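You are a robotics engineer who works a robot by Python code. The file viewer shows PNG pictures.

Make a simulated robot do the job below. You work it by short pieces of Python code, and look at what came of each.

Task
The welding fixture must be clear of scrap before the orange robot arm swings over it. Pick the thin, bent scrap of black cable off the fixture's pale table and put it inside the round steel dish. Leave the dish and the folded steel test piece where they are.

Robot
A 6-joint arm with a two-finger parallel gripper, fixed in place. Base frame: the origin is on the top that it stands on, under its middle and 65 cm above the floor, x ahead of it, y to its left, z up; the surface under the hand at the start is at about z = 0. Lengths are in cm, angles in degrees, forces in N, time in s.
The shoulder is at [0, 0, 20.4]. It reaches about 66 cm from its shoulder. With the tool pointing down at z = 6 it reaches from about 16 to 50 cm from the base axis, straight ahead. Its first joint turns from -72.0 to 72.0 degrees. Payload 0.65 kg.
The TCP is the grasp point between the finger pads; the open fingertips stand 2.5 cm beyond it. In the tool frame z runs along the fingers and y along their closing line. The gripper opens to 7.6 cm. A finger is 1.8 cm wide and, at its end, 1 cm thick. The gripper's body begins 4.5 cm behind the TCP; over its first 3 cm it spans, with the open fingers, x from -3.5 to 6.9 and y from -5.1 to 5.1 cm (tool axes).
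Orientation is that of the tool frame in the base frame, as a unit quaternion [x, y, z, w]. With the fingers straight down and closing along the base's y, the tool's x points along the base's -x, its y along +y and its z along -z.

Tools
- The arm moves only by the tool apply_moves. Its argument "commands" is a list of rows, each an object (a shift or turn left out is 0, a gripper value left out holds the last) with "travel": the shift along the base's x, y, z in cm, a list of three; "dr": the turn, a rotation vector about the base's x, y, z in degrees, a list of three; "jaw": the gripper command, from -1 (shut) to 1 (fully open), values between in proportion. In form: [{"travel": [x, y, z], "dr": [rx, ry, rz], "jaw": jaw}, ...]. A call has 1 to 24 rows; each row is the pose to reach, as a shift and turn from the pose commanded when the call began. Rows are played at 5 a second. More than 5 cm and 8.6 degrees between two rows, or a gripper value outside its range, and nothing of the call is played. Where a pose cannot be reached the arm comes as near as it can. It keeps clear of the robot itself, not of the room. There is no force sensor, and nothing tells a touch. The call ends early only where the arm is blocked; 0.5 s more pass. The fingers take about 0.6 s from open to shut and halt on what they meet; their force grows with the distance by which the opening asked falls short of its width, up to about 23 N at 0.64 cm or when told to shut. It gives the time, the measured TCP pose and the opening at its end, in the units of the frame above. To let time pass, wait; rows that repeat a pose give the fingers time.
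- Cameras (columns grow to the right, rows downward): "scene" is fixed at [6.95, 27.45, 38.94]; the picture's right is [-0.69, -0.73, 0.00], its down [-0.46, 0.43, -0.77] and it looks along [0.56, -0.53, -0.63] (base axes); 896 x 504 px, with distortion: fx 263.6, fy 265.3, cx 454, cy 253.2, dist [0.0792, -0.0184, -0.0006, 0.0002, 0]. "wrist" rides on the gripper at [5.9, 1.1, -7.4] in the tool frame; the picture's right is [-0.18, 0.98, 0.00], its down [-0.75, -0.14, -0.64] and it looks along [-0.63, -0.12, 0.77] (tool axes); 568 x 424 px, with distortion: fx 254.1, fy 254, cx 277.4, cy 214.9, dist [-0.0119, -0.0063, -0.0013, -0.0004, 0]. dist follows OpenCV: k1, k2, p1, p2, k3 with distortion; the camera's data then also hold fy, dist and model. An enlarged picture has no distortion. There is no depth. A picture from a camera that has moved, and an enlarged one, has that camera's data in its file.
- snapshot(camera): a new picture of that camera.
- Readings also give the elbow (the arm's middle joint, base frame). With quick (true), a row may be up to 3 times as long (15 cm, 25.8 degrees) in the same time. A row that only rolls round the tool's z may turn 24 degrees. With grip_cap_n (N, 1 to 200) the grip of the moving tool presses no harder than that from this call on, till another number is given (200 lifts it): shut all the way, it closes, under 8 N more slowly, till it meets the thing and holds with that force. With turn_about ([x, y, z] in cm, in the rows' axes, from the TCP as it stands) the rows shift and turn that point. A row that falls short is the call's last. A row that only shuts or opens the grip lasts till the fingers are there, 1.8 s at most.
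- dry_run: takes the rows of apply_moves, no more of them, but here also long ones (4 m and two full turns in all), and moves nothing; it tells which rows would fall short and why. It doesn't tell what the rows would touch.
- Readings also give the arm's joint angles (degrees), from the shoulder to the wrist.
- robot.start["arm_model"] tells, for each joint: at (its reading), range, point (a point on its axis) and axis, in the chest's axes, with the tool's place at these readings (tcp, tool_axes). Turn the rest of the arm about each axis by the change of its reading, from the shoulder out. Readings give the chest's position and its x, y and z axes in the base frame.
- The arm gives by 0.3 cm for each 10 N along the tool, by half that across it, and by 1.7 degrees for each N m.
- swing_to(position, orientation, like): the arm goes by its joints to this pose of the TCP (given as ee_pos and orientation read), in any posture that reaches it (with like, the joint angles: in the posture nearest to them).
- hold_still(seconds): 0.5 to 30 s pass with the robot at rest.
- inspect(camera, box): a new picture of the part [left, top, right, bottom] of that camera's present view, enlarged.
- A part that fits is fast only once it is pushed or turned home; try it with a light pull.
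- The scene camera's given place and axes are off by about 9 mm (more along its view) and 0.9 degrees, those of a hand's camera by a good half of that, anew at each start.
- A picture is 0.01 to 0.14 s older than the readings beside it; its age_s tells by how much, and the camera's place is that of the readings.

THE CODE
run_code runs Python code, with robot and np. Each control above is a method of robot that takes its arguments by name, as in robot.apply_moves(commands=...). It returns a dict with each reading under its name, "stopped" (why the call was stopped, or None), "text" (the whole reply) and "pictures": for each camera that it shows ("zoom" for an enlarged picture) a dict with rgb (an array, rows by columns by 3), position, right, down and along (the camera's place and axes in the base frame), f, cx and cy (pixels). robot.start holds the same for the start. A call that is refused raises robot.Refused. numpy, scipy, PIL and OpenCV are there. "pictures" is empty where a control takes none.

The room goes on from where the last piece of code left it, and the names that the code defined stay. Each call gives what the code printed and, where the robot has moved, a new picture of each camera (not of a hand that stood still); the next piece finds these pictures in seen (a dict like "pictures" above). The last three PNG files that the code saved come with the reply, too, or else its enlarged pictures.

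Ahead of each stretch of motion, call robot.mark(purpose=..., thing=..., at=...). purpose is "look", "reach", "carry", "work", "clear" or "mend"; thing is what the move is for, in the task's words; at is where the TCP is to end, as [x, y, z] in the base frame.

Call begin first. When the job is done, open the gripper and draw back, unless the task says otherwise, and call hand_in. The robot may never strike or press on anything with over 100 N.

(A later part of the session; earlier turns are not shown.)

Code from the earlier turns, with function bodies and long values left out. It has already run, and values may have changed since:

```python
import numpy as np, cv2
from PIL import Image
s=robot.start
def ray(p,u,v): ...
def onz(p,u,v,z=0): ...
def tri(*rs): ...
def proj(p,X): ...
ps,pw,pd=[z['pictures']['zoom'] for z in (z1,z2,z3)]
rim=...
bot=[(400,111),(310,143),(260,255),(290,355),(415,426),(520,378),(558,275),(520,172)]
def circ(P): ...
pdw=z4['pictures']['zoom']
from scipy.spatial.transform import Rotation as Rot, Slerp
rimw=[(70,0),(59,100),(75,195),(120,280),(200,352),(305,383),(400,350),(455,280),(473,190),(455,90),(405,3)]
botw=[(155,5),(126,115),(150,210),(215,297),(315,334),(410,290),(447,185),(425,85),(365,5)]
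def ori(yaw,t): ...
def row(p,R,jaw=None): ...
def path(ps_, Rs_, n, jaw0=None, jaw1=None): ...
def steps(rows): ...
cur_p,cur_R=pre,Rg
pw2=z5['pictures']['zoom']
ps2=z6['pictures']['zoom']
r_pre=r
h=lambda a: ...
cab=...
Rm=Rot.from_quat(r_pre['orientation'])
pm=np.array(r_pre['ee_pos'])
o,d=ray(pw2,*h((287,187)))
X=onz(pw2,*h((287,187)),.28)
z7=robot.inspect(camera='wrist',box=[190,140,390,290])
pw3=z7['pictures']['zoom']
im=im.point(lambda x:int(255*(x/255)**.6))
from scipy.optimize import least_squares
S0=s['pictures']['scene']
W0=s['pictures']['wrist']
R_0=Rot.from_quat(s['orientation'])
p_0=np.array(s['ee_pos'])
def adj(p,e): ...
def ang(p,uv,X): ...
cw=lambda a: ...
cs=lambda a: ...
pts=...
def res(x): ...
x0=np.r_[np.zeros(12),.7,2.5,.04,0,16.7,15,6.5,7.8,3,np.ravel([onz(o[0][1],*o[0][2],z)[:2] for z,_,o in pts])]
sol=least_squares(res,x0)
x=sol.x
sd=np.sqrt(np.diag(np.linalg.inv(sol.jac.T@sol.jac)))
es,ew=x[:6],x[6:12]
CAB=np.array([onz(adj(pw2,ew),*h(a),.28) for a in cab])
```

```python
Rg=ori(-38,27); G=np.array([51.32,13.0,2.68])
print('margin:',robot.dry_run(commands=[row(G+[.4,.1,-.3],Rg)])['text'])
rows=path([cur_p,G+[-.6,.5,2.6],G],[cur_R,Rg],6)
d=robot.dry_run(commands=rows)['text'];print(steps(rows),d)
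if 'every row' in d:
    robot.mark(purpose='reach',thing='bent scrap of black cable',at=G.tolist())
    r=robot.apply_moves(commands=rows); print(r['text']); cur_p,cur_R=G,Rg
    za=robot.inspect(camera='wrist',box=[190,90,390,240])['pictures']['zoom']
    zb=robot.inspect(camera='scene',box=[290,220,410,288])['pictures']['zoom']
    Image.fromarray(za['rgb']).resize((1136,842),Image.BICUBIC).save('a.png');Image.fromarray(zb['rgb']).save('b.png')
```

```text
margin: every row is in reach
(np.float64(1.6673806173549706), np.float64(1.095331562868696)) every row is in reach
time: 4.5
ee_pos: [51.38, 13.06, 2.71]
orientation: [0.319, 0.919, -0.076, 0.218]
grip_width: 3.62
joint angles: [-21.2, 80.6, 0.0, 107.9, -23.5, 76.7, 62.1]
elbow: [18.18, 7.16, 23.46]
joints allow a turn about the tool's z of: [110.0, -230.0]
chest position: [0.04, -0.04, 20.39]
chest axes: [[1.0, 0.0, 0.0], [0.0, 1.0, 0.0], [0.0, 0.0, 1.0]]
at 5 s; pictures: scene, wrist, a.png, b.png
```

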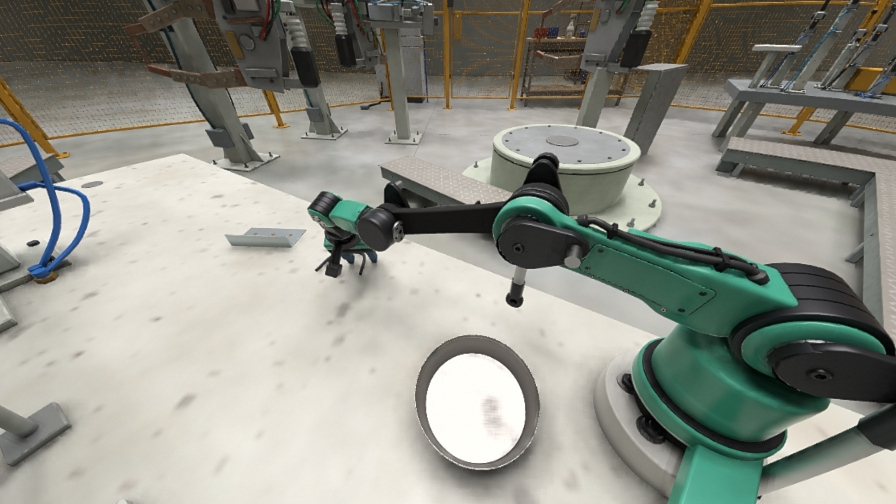

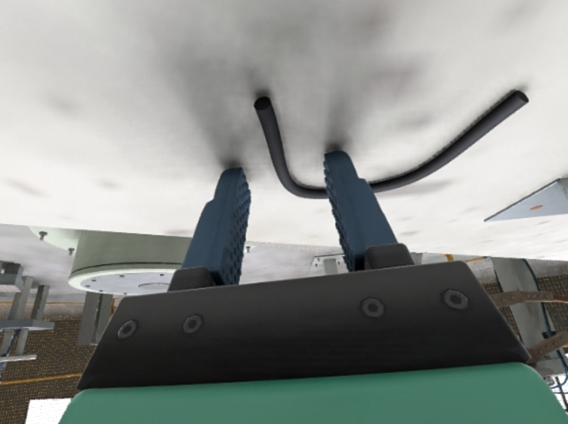

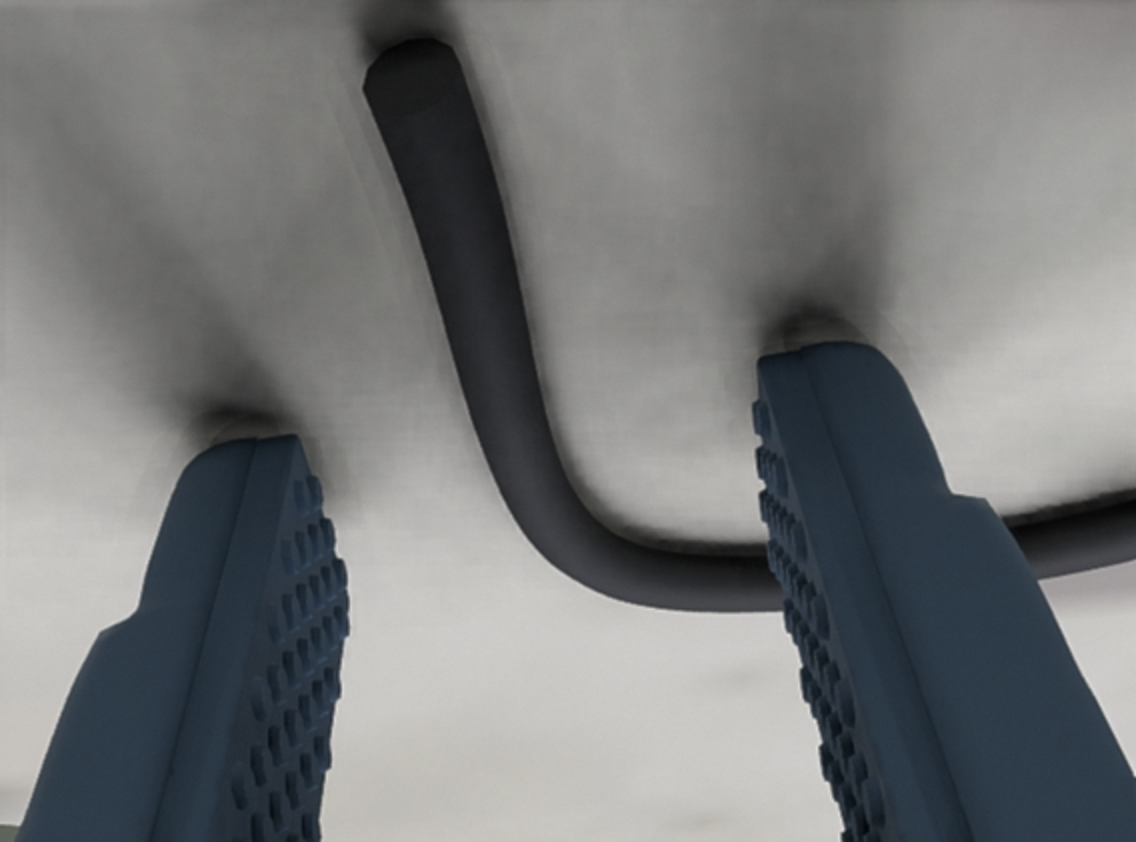

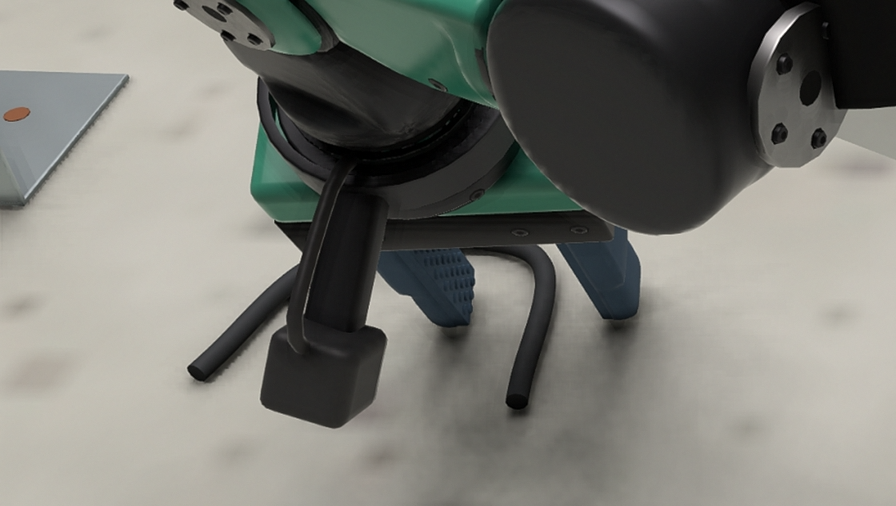

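```python
G2=G+np.array([-.06,-.08,-.17])
rows=[row(G2,Rg,-.4),row(G2,Rg,-1)]
r=robot.apply_moves(commands=rows); print(r['text']); cur_p=G2
za=robot.inspect(camera='wrist',box=[190,90,390,240])['pictures']['zoom']
Image.fromarray(za['rgb']).resize((1136,842),Image.BICUBIC).save('a.png')
r_g=r
```

```text
time: 5.4
ee_pos: [51.31, 12.89, 2.55]
orientation: [0.319, 0.919, -0.076, 0.218]
grip_width: 0.48
joint angles: [-21.1, 80.2, 0.0, 108.5, -23.5, 76.7, 62.1]
elbow: [18.37, 7.18, 23.82]
joints allow a turn about the tool's z of: [110.0, -230.0]
chest position: [0.04, -0.04, 20.39]
chest axes: [[1.0, 0.0, 0.0], [0.0, 1.0, 0.0], [0.0, 0.0, 1.0]]
at 5 s; pictures: scene, wrist, a.png
```

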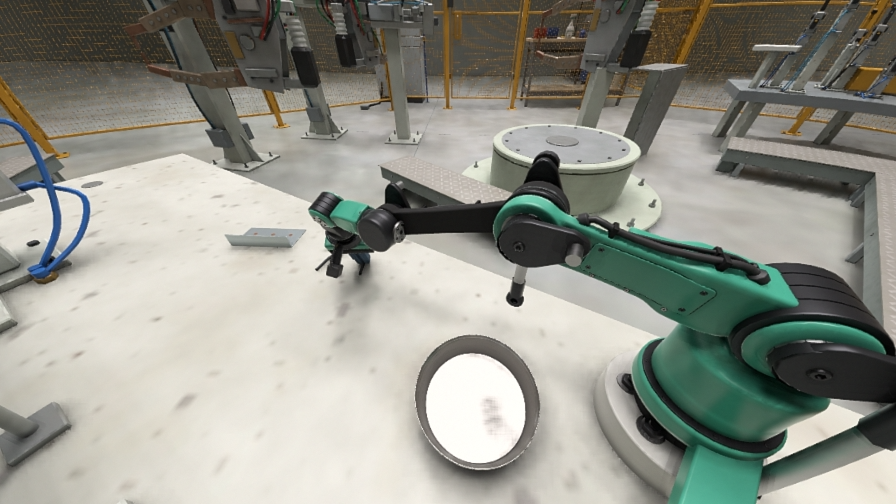

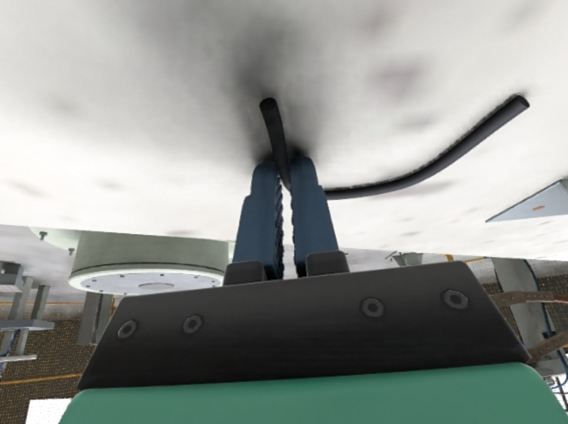

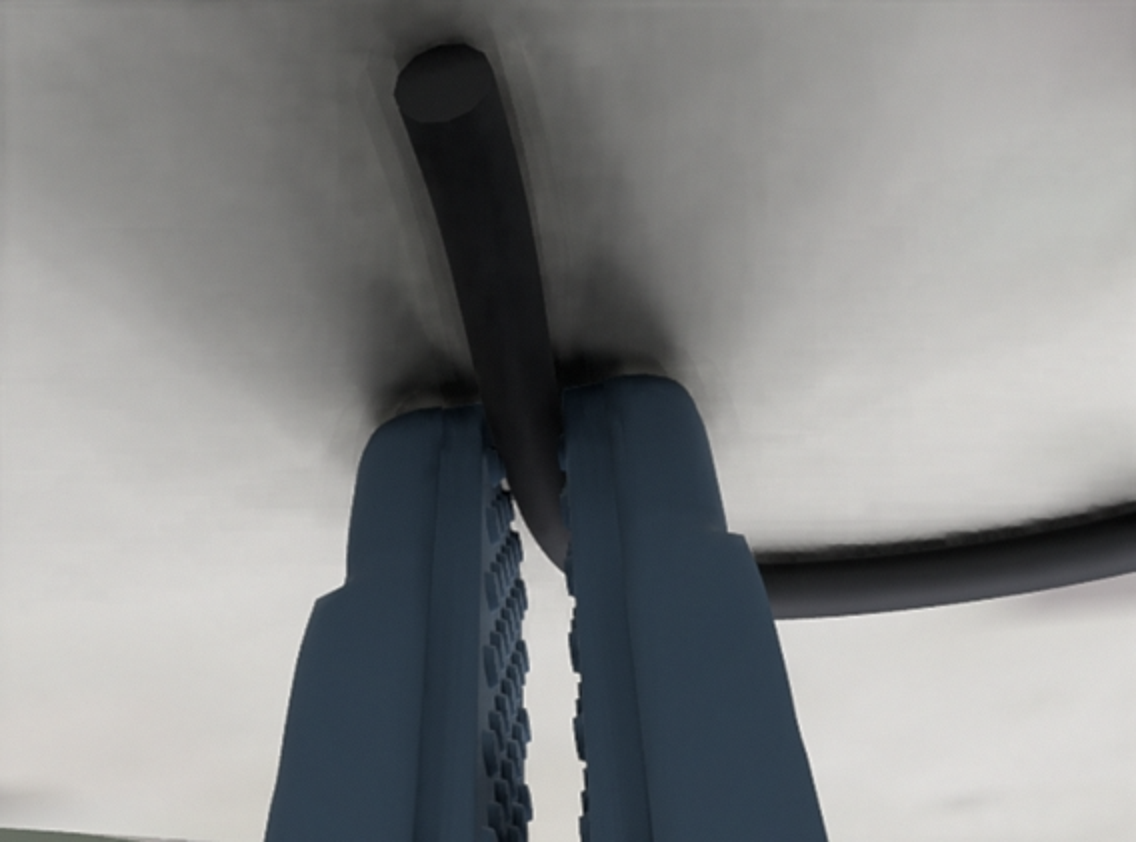

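```python
Rgm=Rot.from_quat(r_g['orientation']);pgm=np.array(r_g['ee_pos'])
CT=Rgm.inv().apply(CAB-pgm)   # cable in the tool frame
(cx,cy),rad=cv2.minEnclosingCircle(CAB[:,:2].astype(np.float32));print(cx,cy,rad)
cT=Rgm.inv().apply(np.array([cx,cy,.28])-pgm)
D=np.array([16.67,14.98])
for yaw in [-75,-80,-85,-90,-95]:
    Rp=ori(yaw,27);P=np.array([*D,.28+.55])-Rp.apply(cT+[0,-.3,0])
    print(yaw,P,robot.dry_run(commands=[row([48,13,9],Rg),row(P+[0,0,7],Rp),row(P,Rp)])['text'][:130])
L=np.array([48.5,13.2,8.5]);RL=ori(-40,27)
rows=path([cur_p,cur_p+[0,0,4],L],[cur_R,RL],6)
print(steps(rows))
robot.mark(purpose='carry',thing='bent scrap of black cable',at=[12.6,14.7,3.1])
r=robot.apply_moves(commands=rows); print(r['text']); cur_p,cur_R=L,RL
zb=robot.inspect(camera='scene',box=[270,200,420,285])['pictures']['zoom'];Image.fromarray(zb['rgb']).save('b.png')
```

```text
53.64665222167969 16.352886199951172 4.92199182510376
-75 [13.01 13.69  3.1 ] would fall short: row 3 (row 3: joint 3 at its end (1 is at the shoulder); short by 0.8 cm and 0.0 degrees; no clear posture reach
-80 [12.91 14.01  3.1 ] would fall short: row 3 (row 3: joint 3 at its end (1 is at the shoulder); short by 0.4 cm and 0.0 degrees; no clear posture reach
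-85 [12.84 14.34  3.1 ] every row is in reach
-90 [12.8  14.68  3.1 ] every row is in reach
-95 [12.79 15.02  3.1 ] every row is in reach
(np.float64(1.4566905296981132), np.float64(0.4296296296296292))
time: 7.0
ee_pos: [48.54, 13.17, 8.59]
orientation: [0.333, 0.914, -0.078, 0.219]
grip_width: 0.48
joint angles: [-22.8, 61.2, 0.0, 109.6, -24.4, 77.9, 65.5]
elbow: [16.12, 6.74, 30.13]
joints allow a turn about the tool's z of: [100.0, -230.0]
chest position: [0.04, -0.04, 20.39]
chest axes: [[1.0, 0.0, 0.0], [0.0, 1.0, 0.0], [0.0, 0.0, 1.0]]
at 7 s; pictures: scene, wrist, b.png
```

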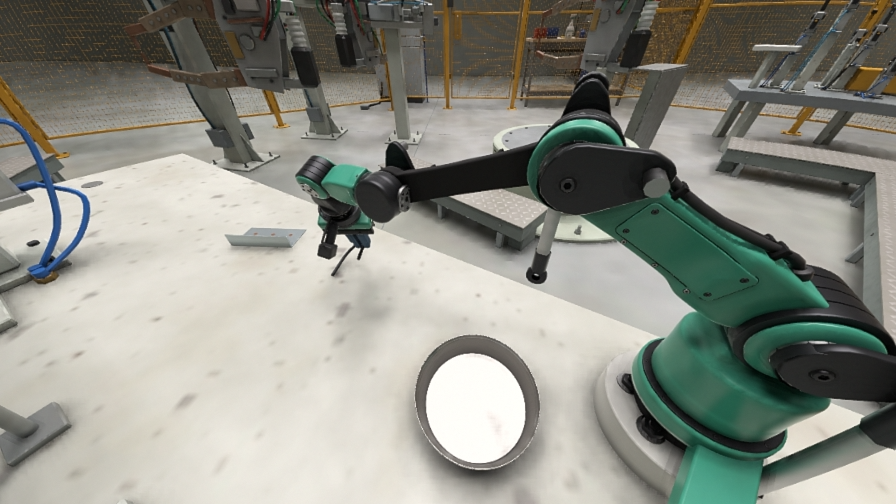

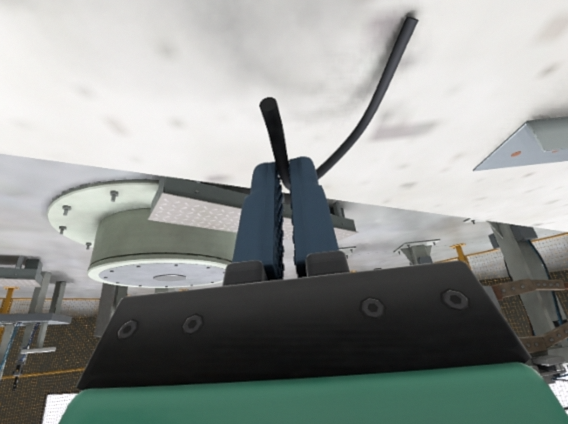

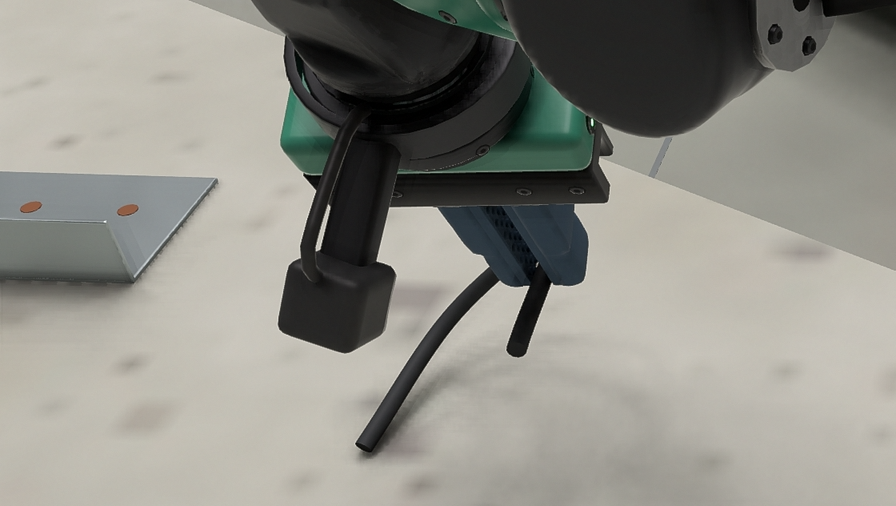

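```python
r_l=r
za=robot.inspect(camera='wrist',box=[190,90,390,240])['pictures']['zoom']
zc=robot.inspect(camera='wrist',box=[220,0,490,202])['pictures']['zoom']
Image.fromarray(za['rgb']).resize((1136,842),Image.BICUBIC).point(lambda x:int(255*(x/255)**.6)).save('a.png')
Image.fromarray(zc['rgb']).resize((1136,842),Image.BICUBIC).save('c.png')
print(zc['rgb'].shape)
```

```text
(421, 568, 3)
at 7 s; pictures: a.png, c.png
```

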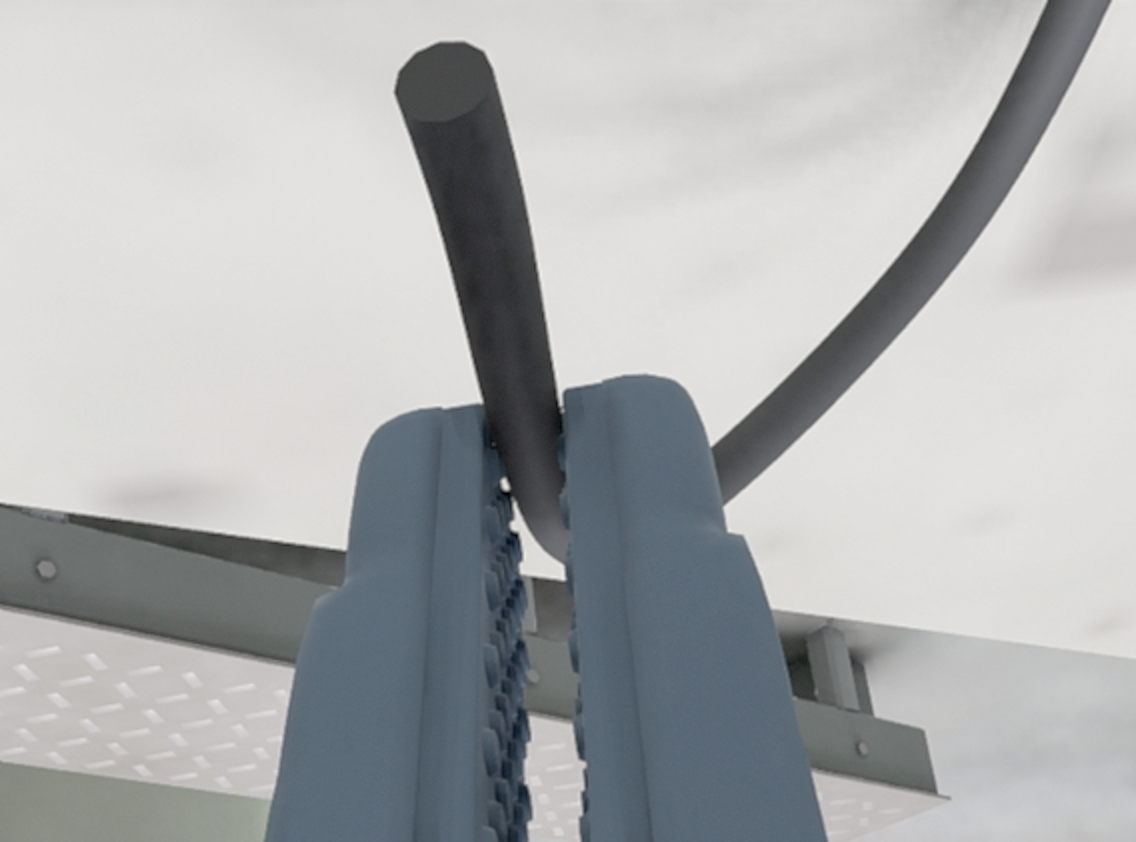

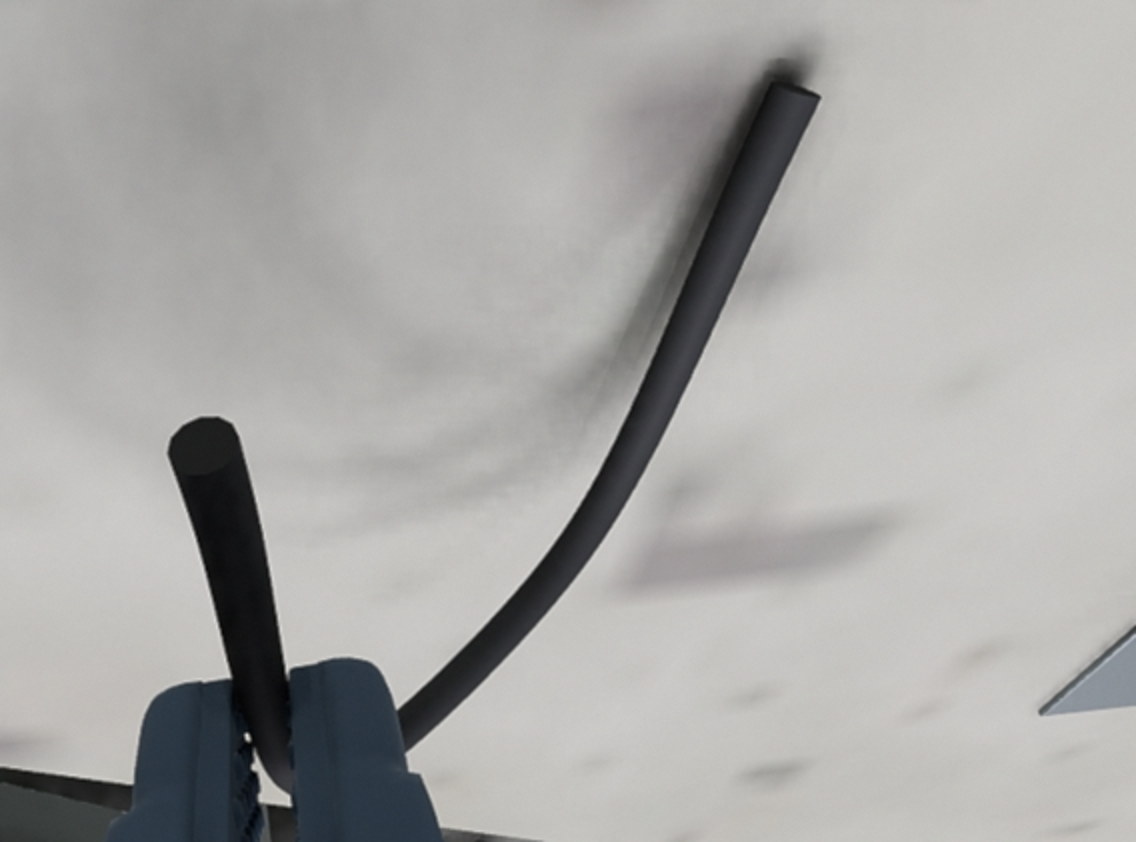

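```python
X,e=tri(ray(adj(zc,ew),*h((795,90))),ray(adj(zb,es),365,447));print(X,e)
print(onz(adj(zc,ew),*h((795,90)),.28),onz(adj(zb,es),365,447,.28))
print('shadow',onz(adj(zc,ew),*h((787,72)),0))
o,d=ray(adj(zc,ew),*h((795,90))); print('by size', o+d*(.56*zc['f']/(52/2))/(d@zc['along']))
print('near end',tri(ray(adj(zc,ew),*h((204,446))),ray(adj(zb,es),517,349)))
# match centre lines
cw_=np.array([(795,90),(752,180),(708,280),(665,390),(620,478),(570,557),(500,637),(412,722)],float)
cs_=np.array([(365,447),(385,412),(408,375),(432,338),(455,310),(478,288),(497,274)],float)
tt=np.linspace(0,len(cs_)-1,300);csd=np.c_[np.interp(tt,range(len(cs_)),cs_[:,0]),np.interp(tt,range(len(cs_)),cs_[:,1])]
for a in cw_:
    best=min((tri(ray(adj(zc,ew),*h(a)),ray(adj(zb,es),*b)) for b in csd),key=lambda t:t[1][0]);print(a,best[0],round(best[1][0],2))
print(np.linalg.norm(np.diff(CAB,axis=0),axis=1).cumsum())
```

```text
[52.47 18.9   0.03] [np.float64(0.13022726912354238), np.float64(0.13022726912354235)]
[52.18 18.81  0.28] [52.27 19.06  0.28]
shadow [52.14 18.81  0.  ]
by size [51.69 18.83  0.88]
near end (array([45.88, 15.25,  6.51]), [np.float64(0.06266101136086609), np.float64(0.06266101136086195)])
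[795.  90.] [50.71 18.89  2.06] 0.0
[752. 180.] [50.78 18.29  2.58] 0.0
[708. 280.] [51.31 17.53  2.75] 0.0
[665. 390.] [52.45 16.46  2.57] 0.0
[620. 478.] [52.83 15.53  2.99] 0.0
[570. 557.] [53.13 14.5   3.37] 0.0
[500. 637.] [53.18 13.19  3.85] 0.0
[412. 722.] [49.23 14.18  7.05] 0.17
[ 1.14  2.41  3.88  5.3   6.39  7.53  9.08 10.75 12.38 13.69 15.2  16.73
 18.03]
at 7 s; pictures: none, as the robot has not moved
```

```python
A=np.array([15.3,14.7,15.5]);RA=ori(-88,27)
rows=path([cur_p,cur_p+[-1.5,0,12],[30,14.5,19],A],[cur_R,RA],18)
print(steps(rows));print(np.array([rw['travel'] for rw in rows])+cur_p)
d=robot.dry_run(commands=rows)['text'];print(d)
print(robot.dry_run(commands=rows+[row([13.5,14.6,9],RA),row([12.9,14.55,5],RA),row([12.8,14.55,3.0],RA)])['text'])
if 'every row' in d:
    robot.mark(purpose='carry',thing='bent scrap of black cable',at=[12.8,14.55,3.1])
    r=robot.apply_moves(commands=rows); print(r['text']); cur_p,cur_R=A,RA
```

```text
(np.float64(2.9961235364442085), np.float64(3.5226337448559657))
[[48.36 13.2   9.38]
 [48.05 13.21 10.55]
 [47.52 13.24 11.89]
 [46.67 13.29 13.27]
 [45.45 13.36 14.58]
 [43.85 13.46 15.74]
 [41.85 13.58 16.69]
 [39.5  13.72 17.38]
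 [36.85 13.88 17.81]
 [33.99 14.03 17.99]
 [31.01 14.18 17.96]
 [28.02 14.32 17.74]
 [25.14 14.43 17.4 ]
 [22.45 14.53 16.98]
 [20.05 14.6  16.54]
 [18.02 14.65 16.12]
 [16.42 14.68 15.76]
 [15.3  14.7  15.5 ]]
every row is in reach
every row is in reach
time: 11.1
ee_pos: [15.46, 14.7, 15.51]
orientation: [0.676, 0.699, -0.164, 0.167]
grip_width: 0.48
joint angles: [-55.7, -1.0, 0.0, 120.5, -16.8, 111.7, 140.6]
elbow: [-0.08, -0.45, 40.4]
joints allow a turn about the tool's z of: [30.0, -310.0]
chest position: [0.04, -0.04, 20.39]
chest axes: [[1.0, 0.0, 0.0], [0.0, 1.0, 0.0], [0.0, 0.0, 1.0]]
at 11 s; pictures: scene, wrist
```

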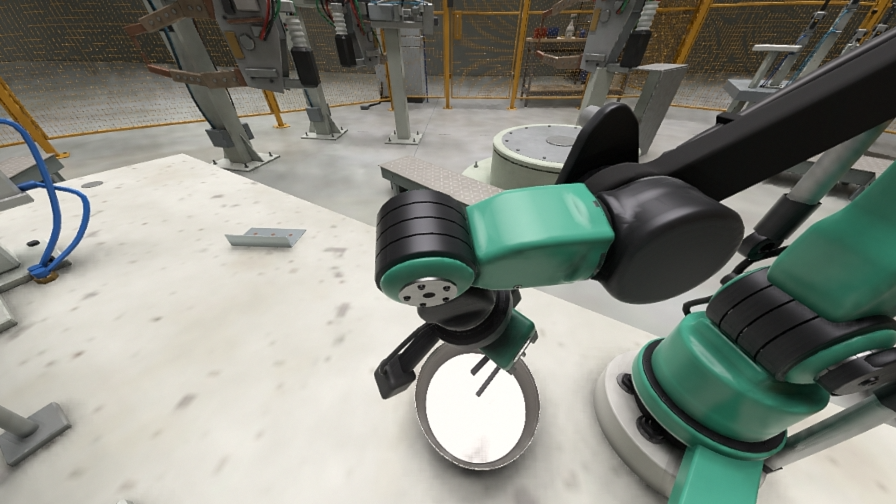

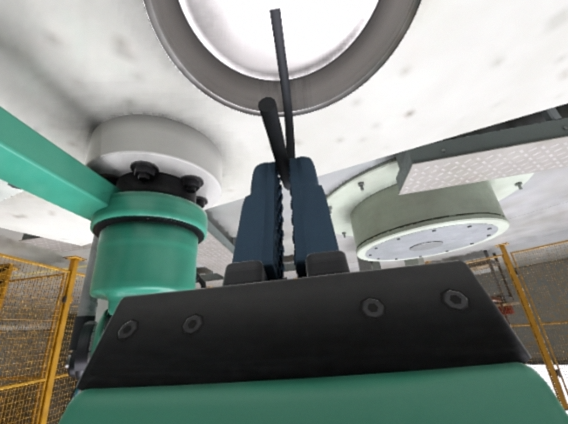

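```python
r_a=r
zc=robot.inspect(camera='wrist',box=[140,0,430,216])['pictures']['zoom']
zb=robot.inspect(camera='scene',box=[370,320,600,480])['pictures']['zoom']
Image.fromarray(zc['rgb']).resize((zc['rgb'].shape[1]*2,zc['rgb'].shape[0]*2),Image.BICUBIC).save('c.png');Image.fromarray(zb['rgb']).save('b.png')
print(zc['rgb'].shape,zb['rgb'].shape)
```

```text
(421, 568, 3) (506, 896, 3)
at 11 s; pictures: c.png, b.png
```

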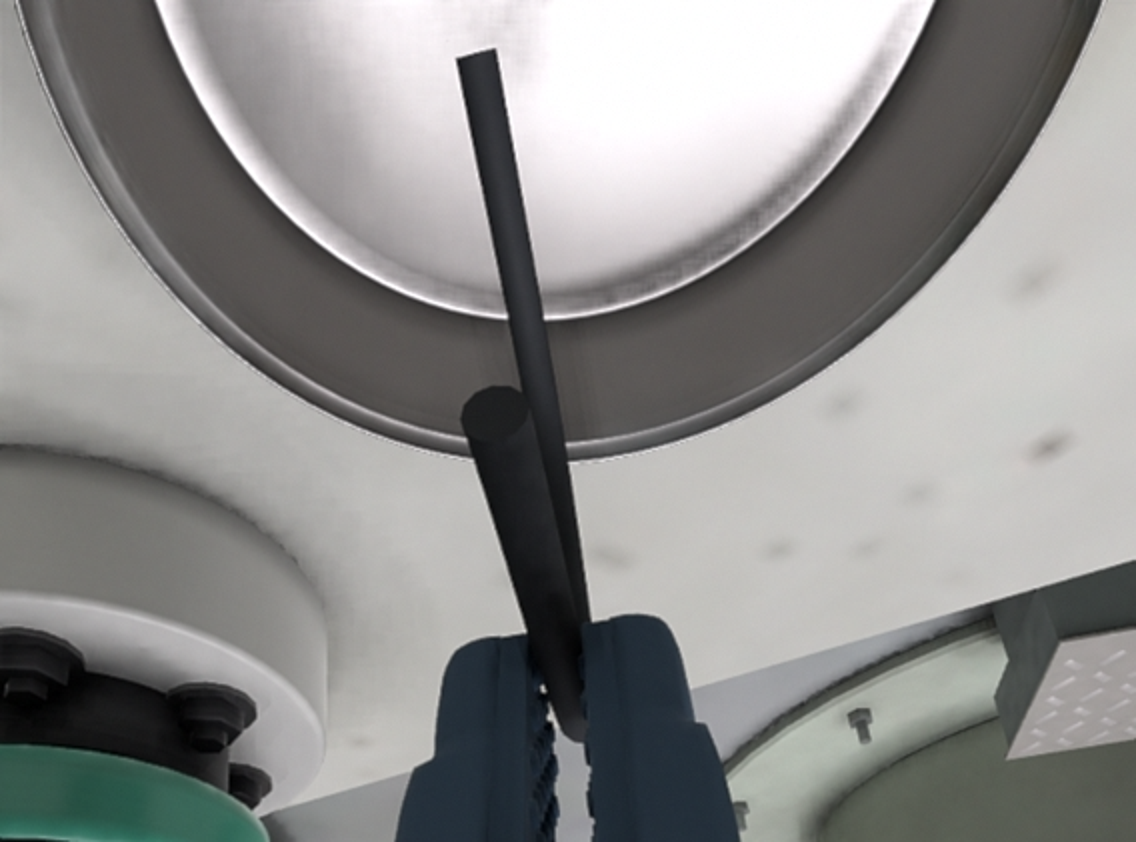

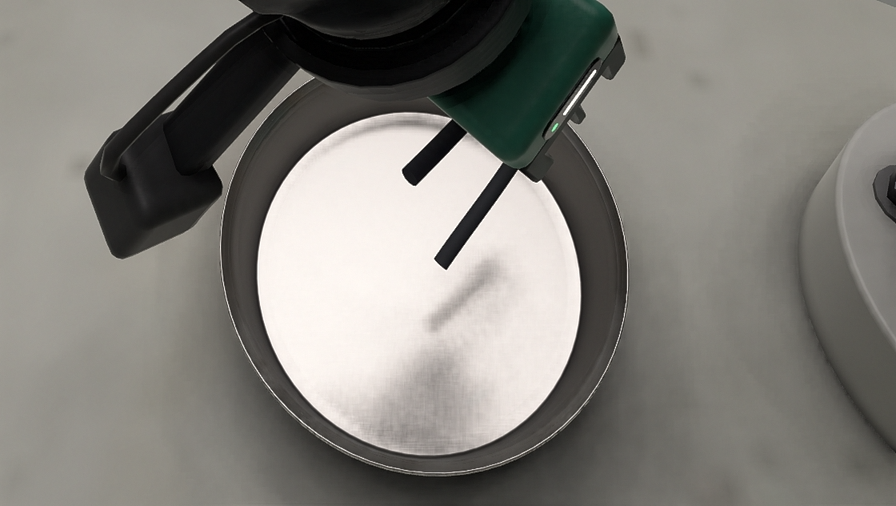

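```python
print('free',tri(ray(adj(zc,ew),*h((477,54))),ray(adj(zb,es),441,263)))
o,d=ray(adj(zc,ew),*h((477,54))); print('by size', o+d*(.56*zc['f']/(40/2))/(d@zc['along']))
print('near',tri(ray(adj(zc,ew),*h((495,414))),ray(adj(zb,es),410,177)))
rimc=[(17,0),(60,130),(150,270),(290,392),(440,450),(580,461),(750,415),(900,313),(1020,170),(1104,0)]
botc=[(157,0),(200,110),(280,212),(400,292),(560,320),(700,277),(820,183),(937,0)]
for z in (2.8,3.16,3.5): print(z,circ([onz(adj(zc,ew),*h(a),z) for a in rimc]))
print(circ([onz(adj(zc,ew),*h(a),.2) for a in botc]))
Ram=Rot.from_quat(r_a['orientation']);pam=np.array(r_a['ee_pos'])
print(Ram.apply(CT)+pam)
```

```text
free (array([15.1 , 15.64,  4.18]), [np.float64(0.17991926463979627), np.float64(0.1799192646397938)])
by size [15.19 15.43  4.13]
near (array([15.16, 17.86, 13.26]), [np.float64(0.12460785307932647), np.float64(0.12460785307932785)])
2.8 (array([16.63, 14.19]), np.float64(8.098192984933968), np.float64(0.047057451837234004))
3.16 (array([16.61, 14.39]), np.float64(7.923974188745444), np.float64(0.04604509110120009))
3.5 (array([16.59, 14.58]), np.float64(7.7594342145673645), np.float64(0.045088972628277865))
(array([16.57, 14.4 ]), np.float64(6.653641047959585), np.float64(0.03193581261245504))
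[[15.42 17.72 13.22]
 [15.5  16.58 13.23]
 [15.53 15.31 13.24]
 [15.58 13.84 13.25]
 [15.77 12.43 13.25]
 [16.31 11.48 13.26]
 [17.3  10.91 13.26]
 [18.82 10.65 13.26]
 [20.49 10.7  13.25]
 [22.05 11.2  13.25]
 [22.9  12.18 13.24]
 [23.51 13.57 13.23]
 [23.93 15.04 13.22]
 [24.4  16.25 13.21]]
at 11 s; pictures: none, as the robot has not moved
```

```python
wp=[(16.1,15.3),(17.5,14.8),(19.0,14.1),(20.2,13.3),(20.9,12.5),(20.8,11.8),(19.9,11.55),(18.6,11.45),(17.1,11.05),(15.7,10.4),(14.4,9.5),(13.5,8.5),(13.0,7.4),(12.9,6.5)]
rows=[row([x_,14.7-.15*i/len(wp),z_],RA) for i,(x_,z_) in enumerate(wp,1)]
d=robot.dry_run(commands=rows)['text'];print(steps(rows),d)
if 'every row' in d:
    robot.mark(purpose='carry',thing='bent scrap of black cable',at=[12.9,14.55,3.1])
    r=robot.apply_moves(commands=rows); print(r['text']); cur_p=np.array([12.9,14.55,6.5])
    zb=robot.inspect(camera='scene',box=[380,330,610,490])['pictures']['zoom'];Image.fromarray(zb['rgb']).save('b.png')
```

```text
(np.float64(1.6553292107367552), np.float64(0.0)) every row is in reach
time: 14.5
ee_pos: [12.87, 14.51, 6.56]
orientation: [0.677, 0.699, -0.162, 0.167]
grip_width: 0.48
joint angles: [-60.2, 19.3, 0.0, 153.8, -15.0, 112.6, 145.3]
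elbow: [3.28, 5.56, 39.21]
joints allow a turn about the tool's z of: [20.0, -310.0]
chest position: [0.04, -0.04, 20.39]
chest axes: [[1.0, 0.0, 0.0], [0.0, 1.0, 0.0], [0.0, 0.0, 1.0]]
at 15 s; pictures: scene, wrist, b.png
```

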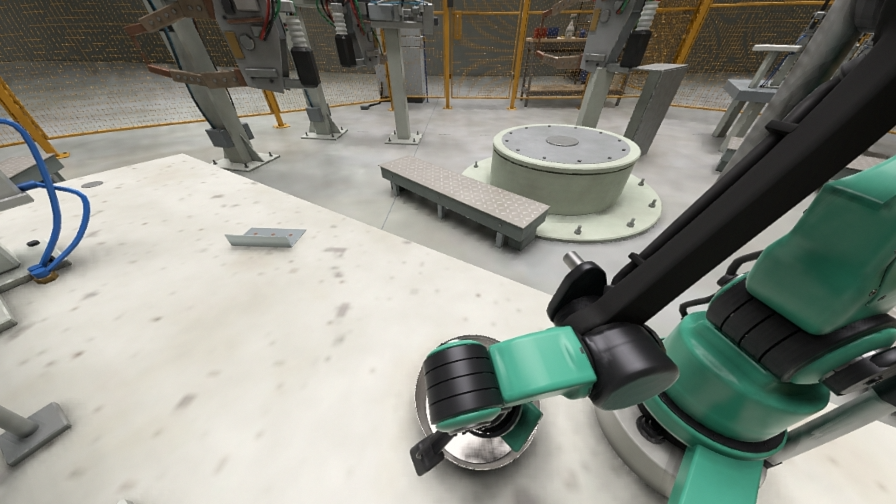

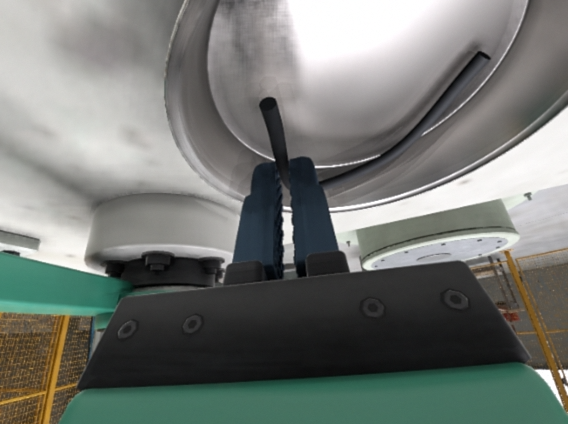

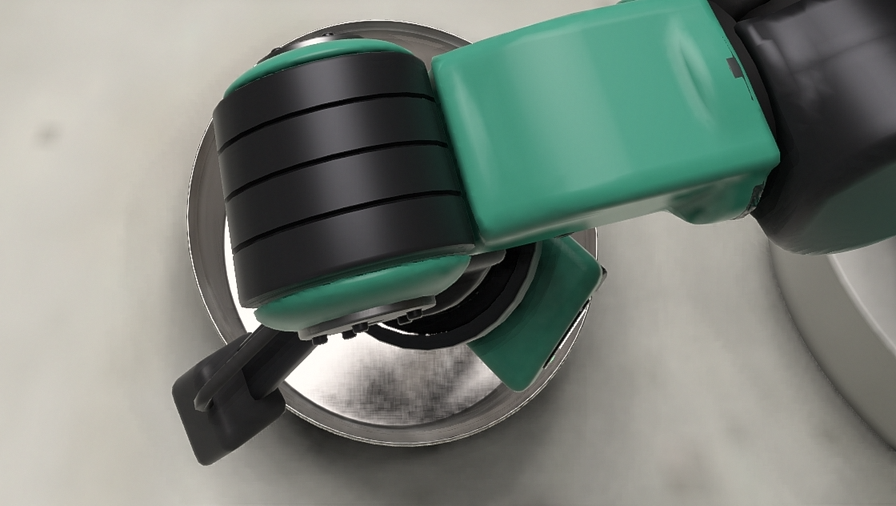

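```python
w=adj(seen['wrist'],ew)
print('free end',onz(w,483,55,.5))
print('bottom',circ([onz(w,*a,.2) for a in [(218,5),(208,50),(213,95),(235,135),(345,163),(420,135),(480,85),(515,38),(528,3)]]))
for z in (2.8,3.16,3.5,3.8): print(z,circ([onz(w,*a,z) for a in [(186,2),(169,50),(164,95),(175,145),(205,183),(240,201),(345,210),(420,193),(500,155),(565,108)]]))
Pp=np.array([12.9,14.55,3.2])
print('camera',Pp+RA.apply([5.9,1.1,-7.4]),'body corner',Pp+RA.apply([6.9,0,-4.5]))
for z in (3.2,3.0):print(robot.dry_run(commands=[row([12.9,14.55,z],RA)])['text'])
Image.fromarray(seen['wrist']['rgb']).resize((1136,848),Image.BICUBIC).save('a.png')
```

```text
free end [22.3  14.92  0.5 ]
bottom (array([16.65, 14.17]), np.float64(6.994625639025404), np.float64(0.03502410327531853))
2.8 (array([16.94, 13.33]), np.float64(9.1033446666295), np.float64(0.0929760156565206))
3.16 (array([16.77, 13.8 ]), np.float64(8.691873455677383), np.float64(0.08877349942180765))
3.5 (array([16.61, 14.24]), np.float64(8.303261756444874), np.float64(0.0848044563112467))
3.8 (array([16.47, 14.63]), np.float64(7.960369080651434), np.float64(0.0813023594489859))
camera [13.7  23.2   7.11] body corner [12.61 22.74  4.08]
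every row is in reach
every row is in reach
at 15 s; pictures: scene, wrist, a.png
```

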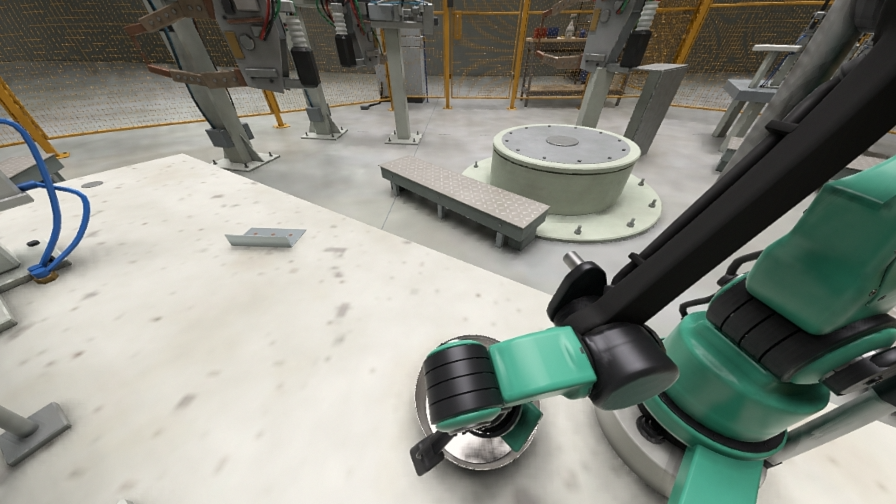

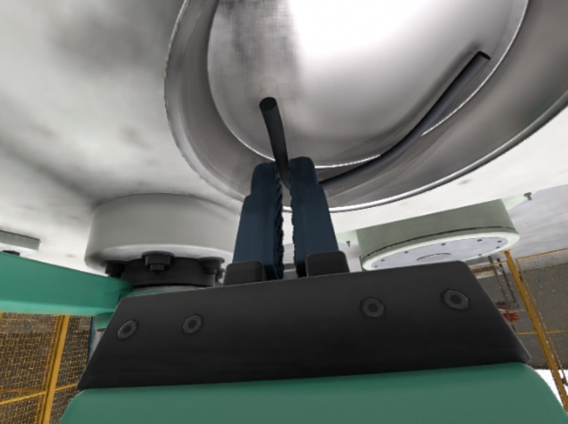

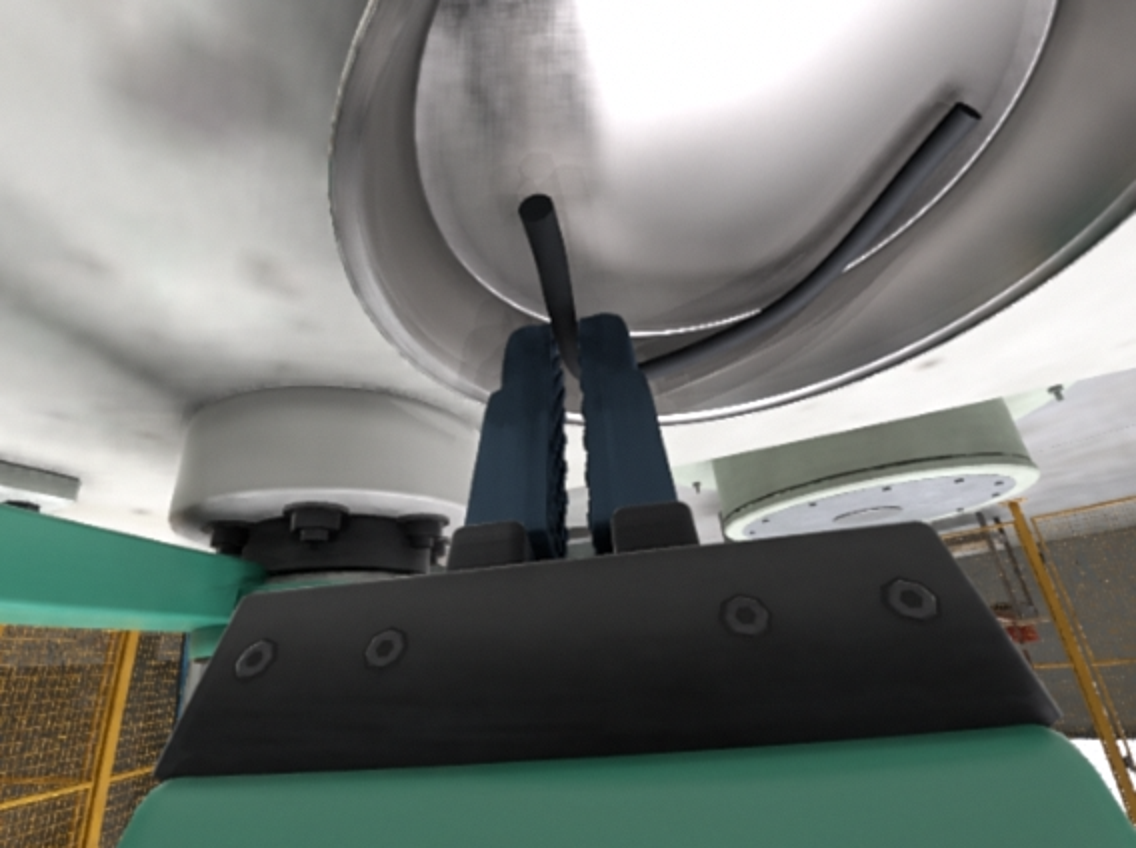

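```python
botn=[(218,5),(208,50),(213,95),(235,135),(345,163),(420,135),(480,85),(515,38),(528,3)]
rimn=[(186,2),(169,50),(164,95),(175,145),(205,183),(240,201),(345,210),(420,193),(500,155),(565,108)]
views=[(adj(pd,es),bot,rim),(adj(pdw,ew),botw,rimw),(adj(zc,ew),[h(a) for a in botc],[h(a) for a in rimc]),(w,botn,rimn)]
for k,name in ((1,'floor'),(2,'rim')):
    f=lambda q:np.array([np.linalg.norm(onz(v[0],*a,q[3])[:2]-q[:2])-q[2] for v in views for a in v[k]])
    so=least_squares(f,[16.6,14.7,7,2]);print(name,so.x,so.fun.std())
    for v in views: print('   ',circ([onz(v[0],*a,so.x[3]) for a in v[k]]))
```

```text
floor [16.44 15.21  6.32  1.26] 0.13872188062331786
    (array([16.41, 15.33]), np.float64(6.2916688099735785), np.float64(0.02237802420341325))
    (array([16.58, 15.3 ]), np.float64(6.255626985886179), np.float64(0.06313108012237253))
    (array([16.53, 14.91]), np.float64(6.287277908540327), np.float64(0.03017736118950235))
    (array([16.3 , 15.13]), np.float64(6.289799671701059), np.float64(0.03149483684353614))
rim [16.42 15.28  7.44  4.27] 0.14599647294121618
    (array([16.33, 15.42]), np.float64(7.376139079834757), np.float64(0.0762214116773748))
    (array([16.54, 15.26]), np.float64(7.387435742891472), np.float64(0.05505942770528275))
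    (array([16.56, 15.02]), np.float64(7.386417409464672), np.float64(0.04292142483418901))
    (array([16.25, 15.24]), np.float64(7.422267972427433), np.float64(0.07580652260053446))
at 15 s; pictures: none, as the robot has not moved
```

```python
Pp=np.array([12.8,14.75,4.05])
rows=path([cur_p,Pp],[RA,RA],4)
d=robot.dry_run(commands=rows)['text'];print(d)
if 'every row' in d:
    robot.mark(purpose='carry',thing='bent scrap of black cable',at=Pp.tolist())
    r=robot.apply_moves(commands=rows); print(r['text']); cur_p=Pp
    za=robot.inspect(camera='wrist',box=[150,0,568,312])['pictures']['zoom']
    Image.fromarray(za['rgb']).resize((1136,842),Image.BICUBIC).save('a.png')
```

```text
every row is in reach
time: 15.8
ee_pos: [12.78, 14.74, 3.98]
orientation: [0.677, 0.699, -0.162, 0.167]
grip_width: 0.48
joint angles: [-60.4, 28.6, 0.0, 162.7, -14.9, 112.7, 145.6]
elbow: [5.0, 8.28, 37.82]
joints allow a turn about the tool's z of: [20.0, -310.0]
chest position: [0.04, -0.04, 20.39]
chest axes: [[1.0, 0.0, 0.0], [0.0, 1.0, 0.0], [0.0, 0.0, 1.0]]
at 16 s; pictures: scene, wrist, a.png
```

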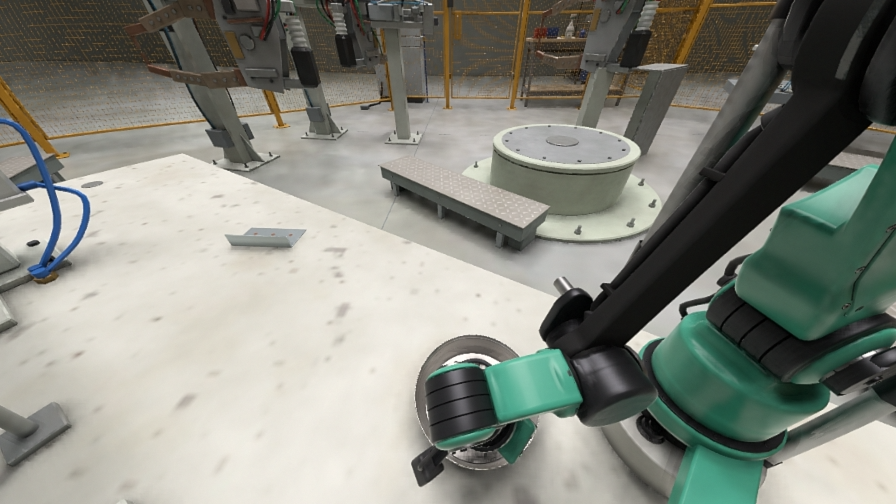

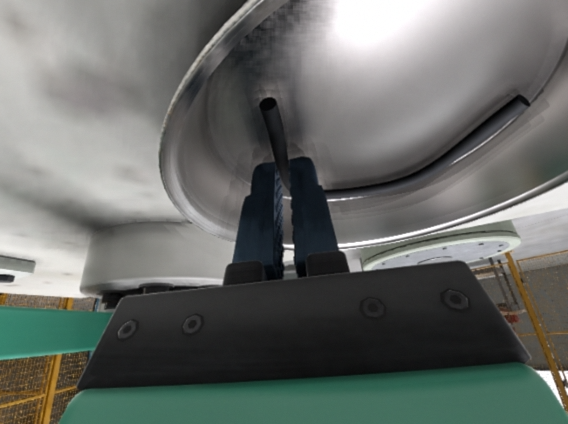

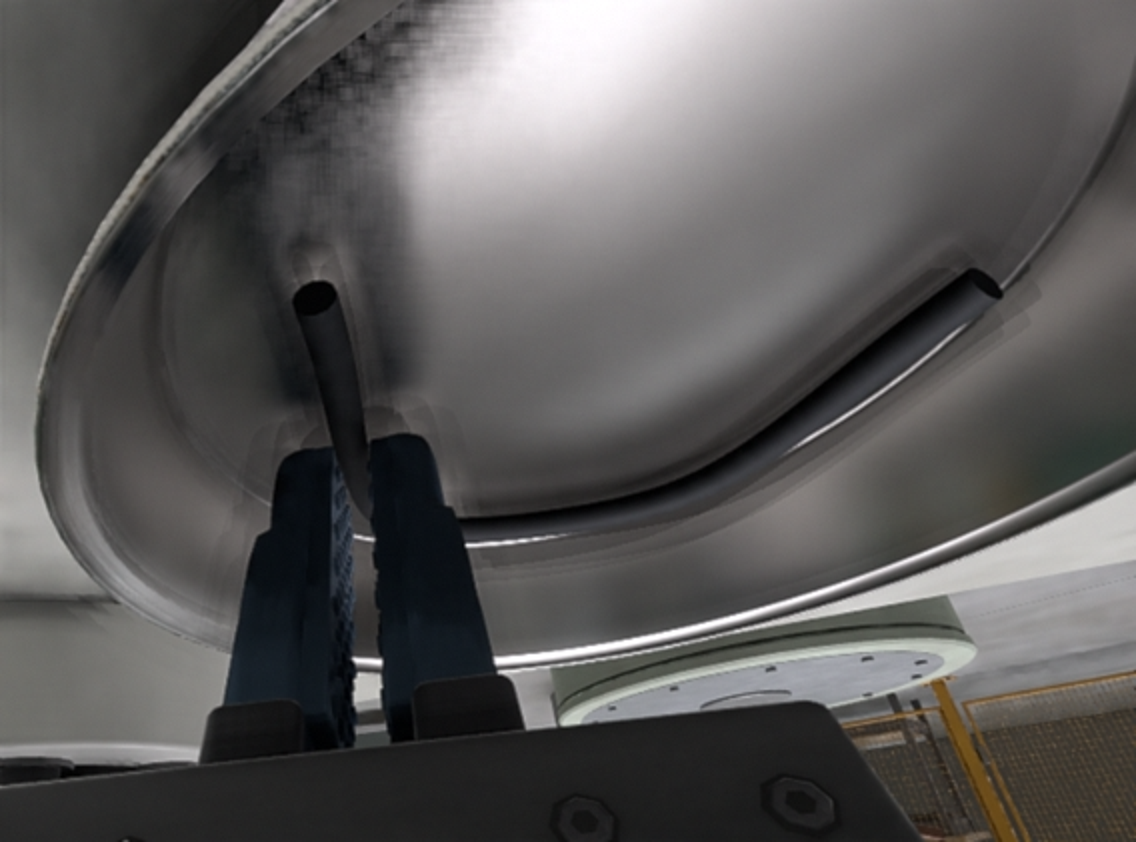

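```python
E=np.array([27,15,18.])
rows=[row(cur_p,RA,-.5)]
up=path([cur_p,cur_p+[.3,.3,9],[17,15,17],E],[RA,ori(-65,20)],10)
for rw in up:
    z_=rw['travel'][2]+cur_p[2]
    rw['jaw']=float(np.interp(z_,[8.5,16],[-.5,1]))
rows+=up
print(steps(rows));print(np.array([[*(rw['travel']+cur_p),rw['jaw']] for rw in rows]))
d=robot.dry_run(commands=rows)['text'];print(d)
if 'every row' in d:
    robot.mark(purpose='clear',thing='bent scrap of black cable',at=E.tolist())
    r=robot.apply_moves(commands=rows); print(r['text']); cur_p,cur_R=E,ori(-65,20)
    zf=robot.inspect(camera='scene',box=[340,320,640,490])['pictures']['zoom'];Image.fromarray(zf['rgb']).save('b.png')
    zg=robot.inspect(camera='scene',box=[210,200,400,300])['pictures']['zoom'];Image.fromarray(zg['rgb']).save('c.png')
```

```text
(np.float64(2.6496128258601015), np.float64(3.152460715060823))
[[12.8  14.75  4.05 -0.5 ]
 [12.88 14.79  5.44 -0.5 ]
 [13.13 14.86  7.48 -0.5 ]
 [13.71 14.91  9.79 -0.24]
 [14.73 14.96 12.05  0.21]
 [16.26 14.99 14.03  0.61]
 [18.3  15.   15.58  0.92]
 [20.7  15.   16.7   1.  ]
 [23.21 15.   17.41  1.  ]
 [25.46 15.   17.82  1.  ]
 [27.   15.   18.    1.  ]]
every row is in reach
time: 18.9
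ee_pos: [27.12, 14.94, 17.89]
orientation: [0.53, 0.83, -0.093, 0.145]
grip_width: 7.58
joint angles: [-39.2, 8.3, 0.0, 109.3, -19.3, 94.9, 103.5]
elbow: [2.05, 1.84, 40.43]
joints allow a turn about the tool's z of: [60.0, -270.0]
chest position: [0.04, -0.04, 20.39]
chest axes: [[1.0, 0.0, 0.0], [0.0, 1.0, 0.0], [0.0, 0.0, 1.0]]
at 19 s; pictures: scene, wrist, b.png, c.png
```

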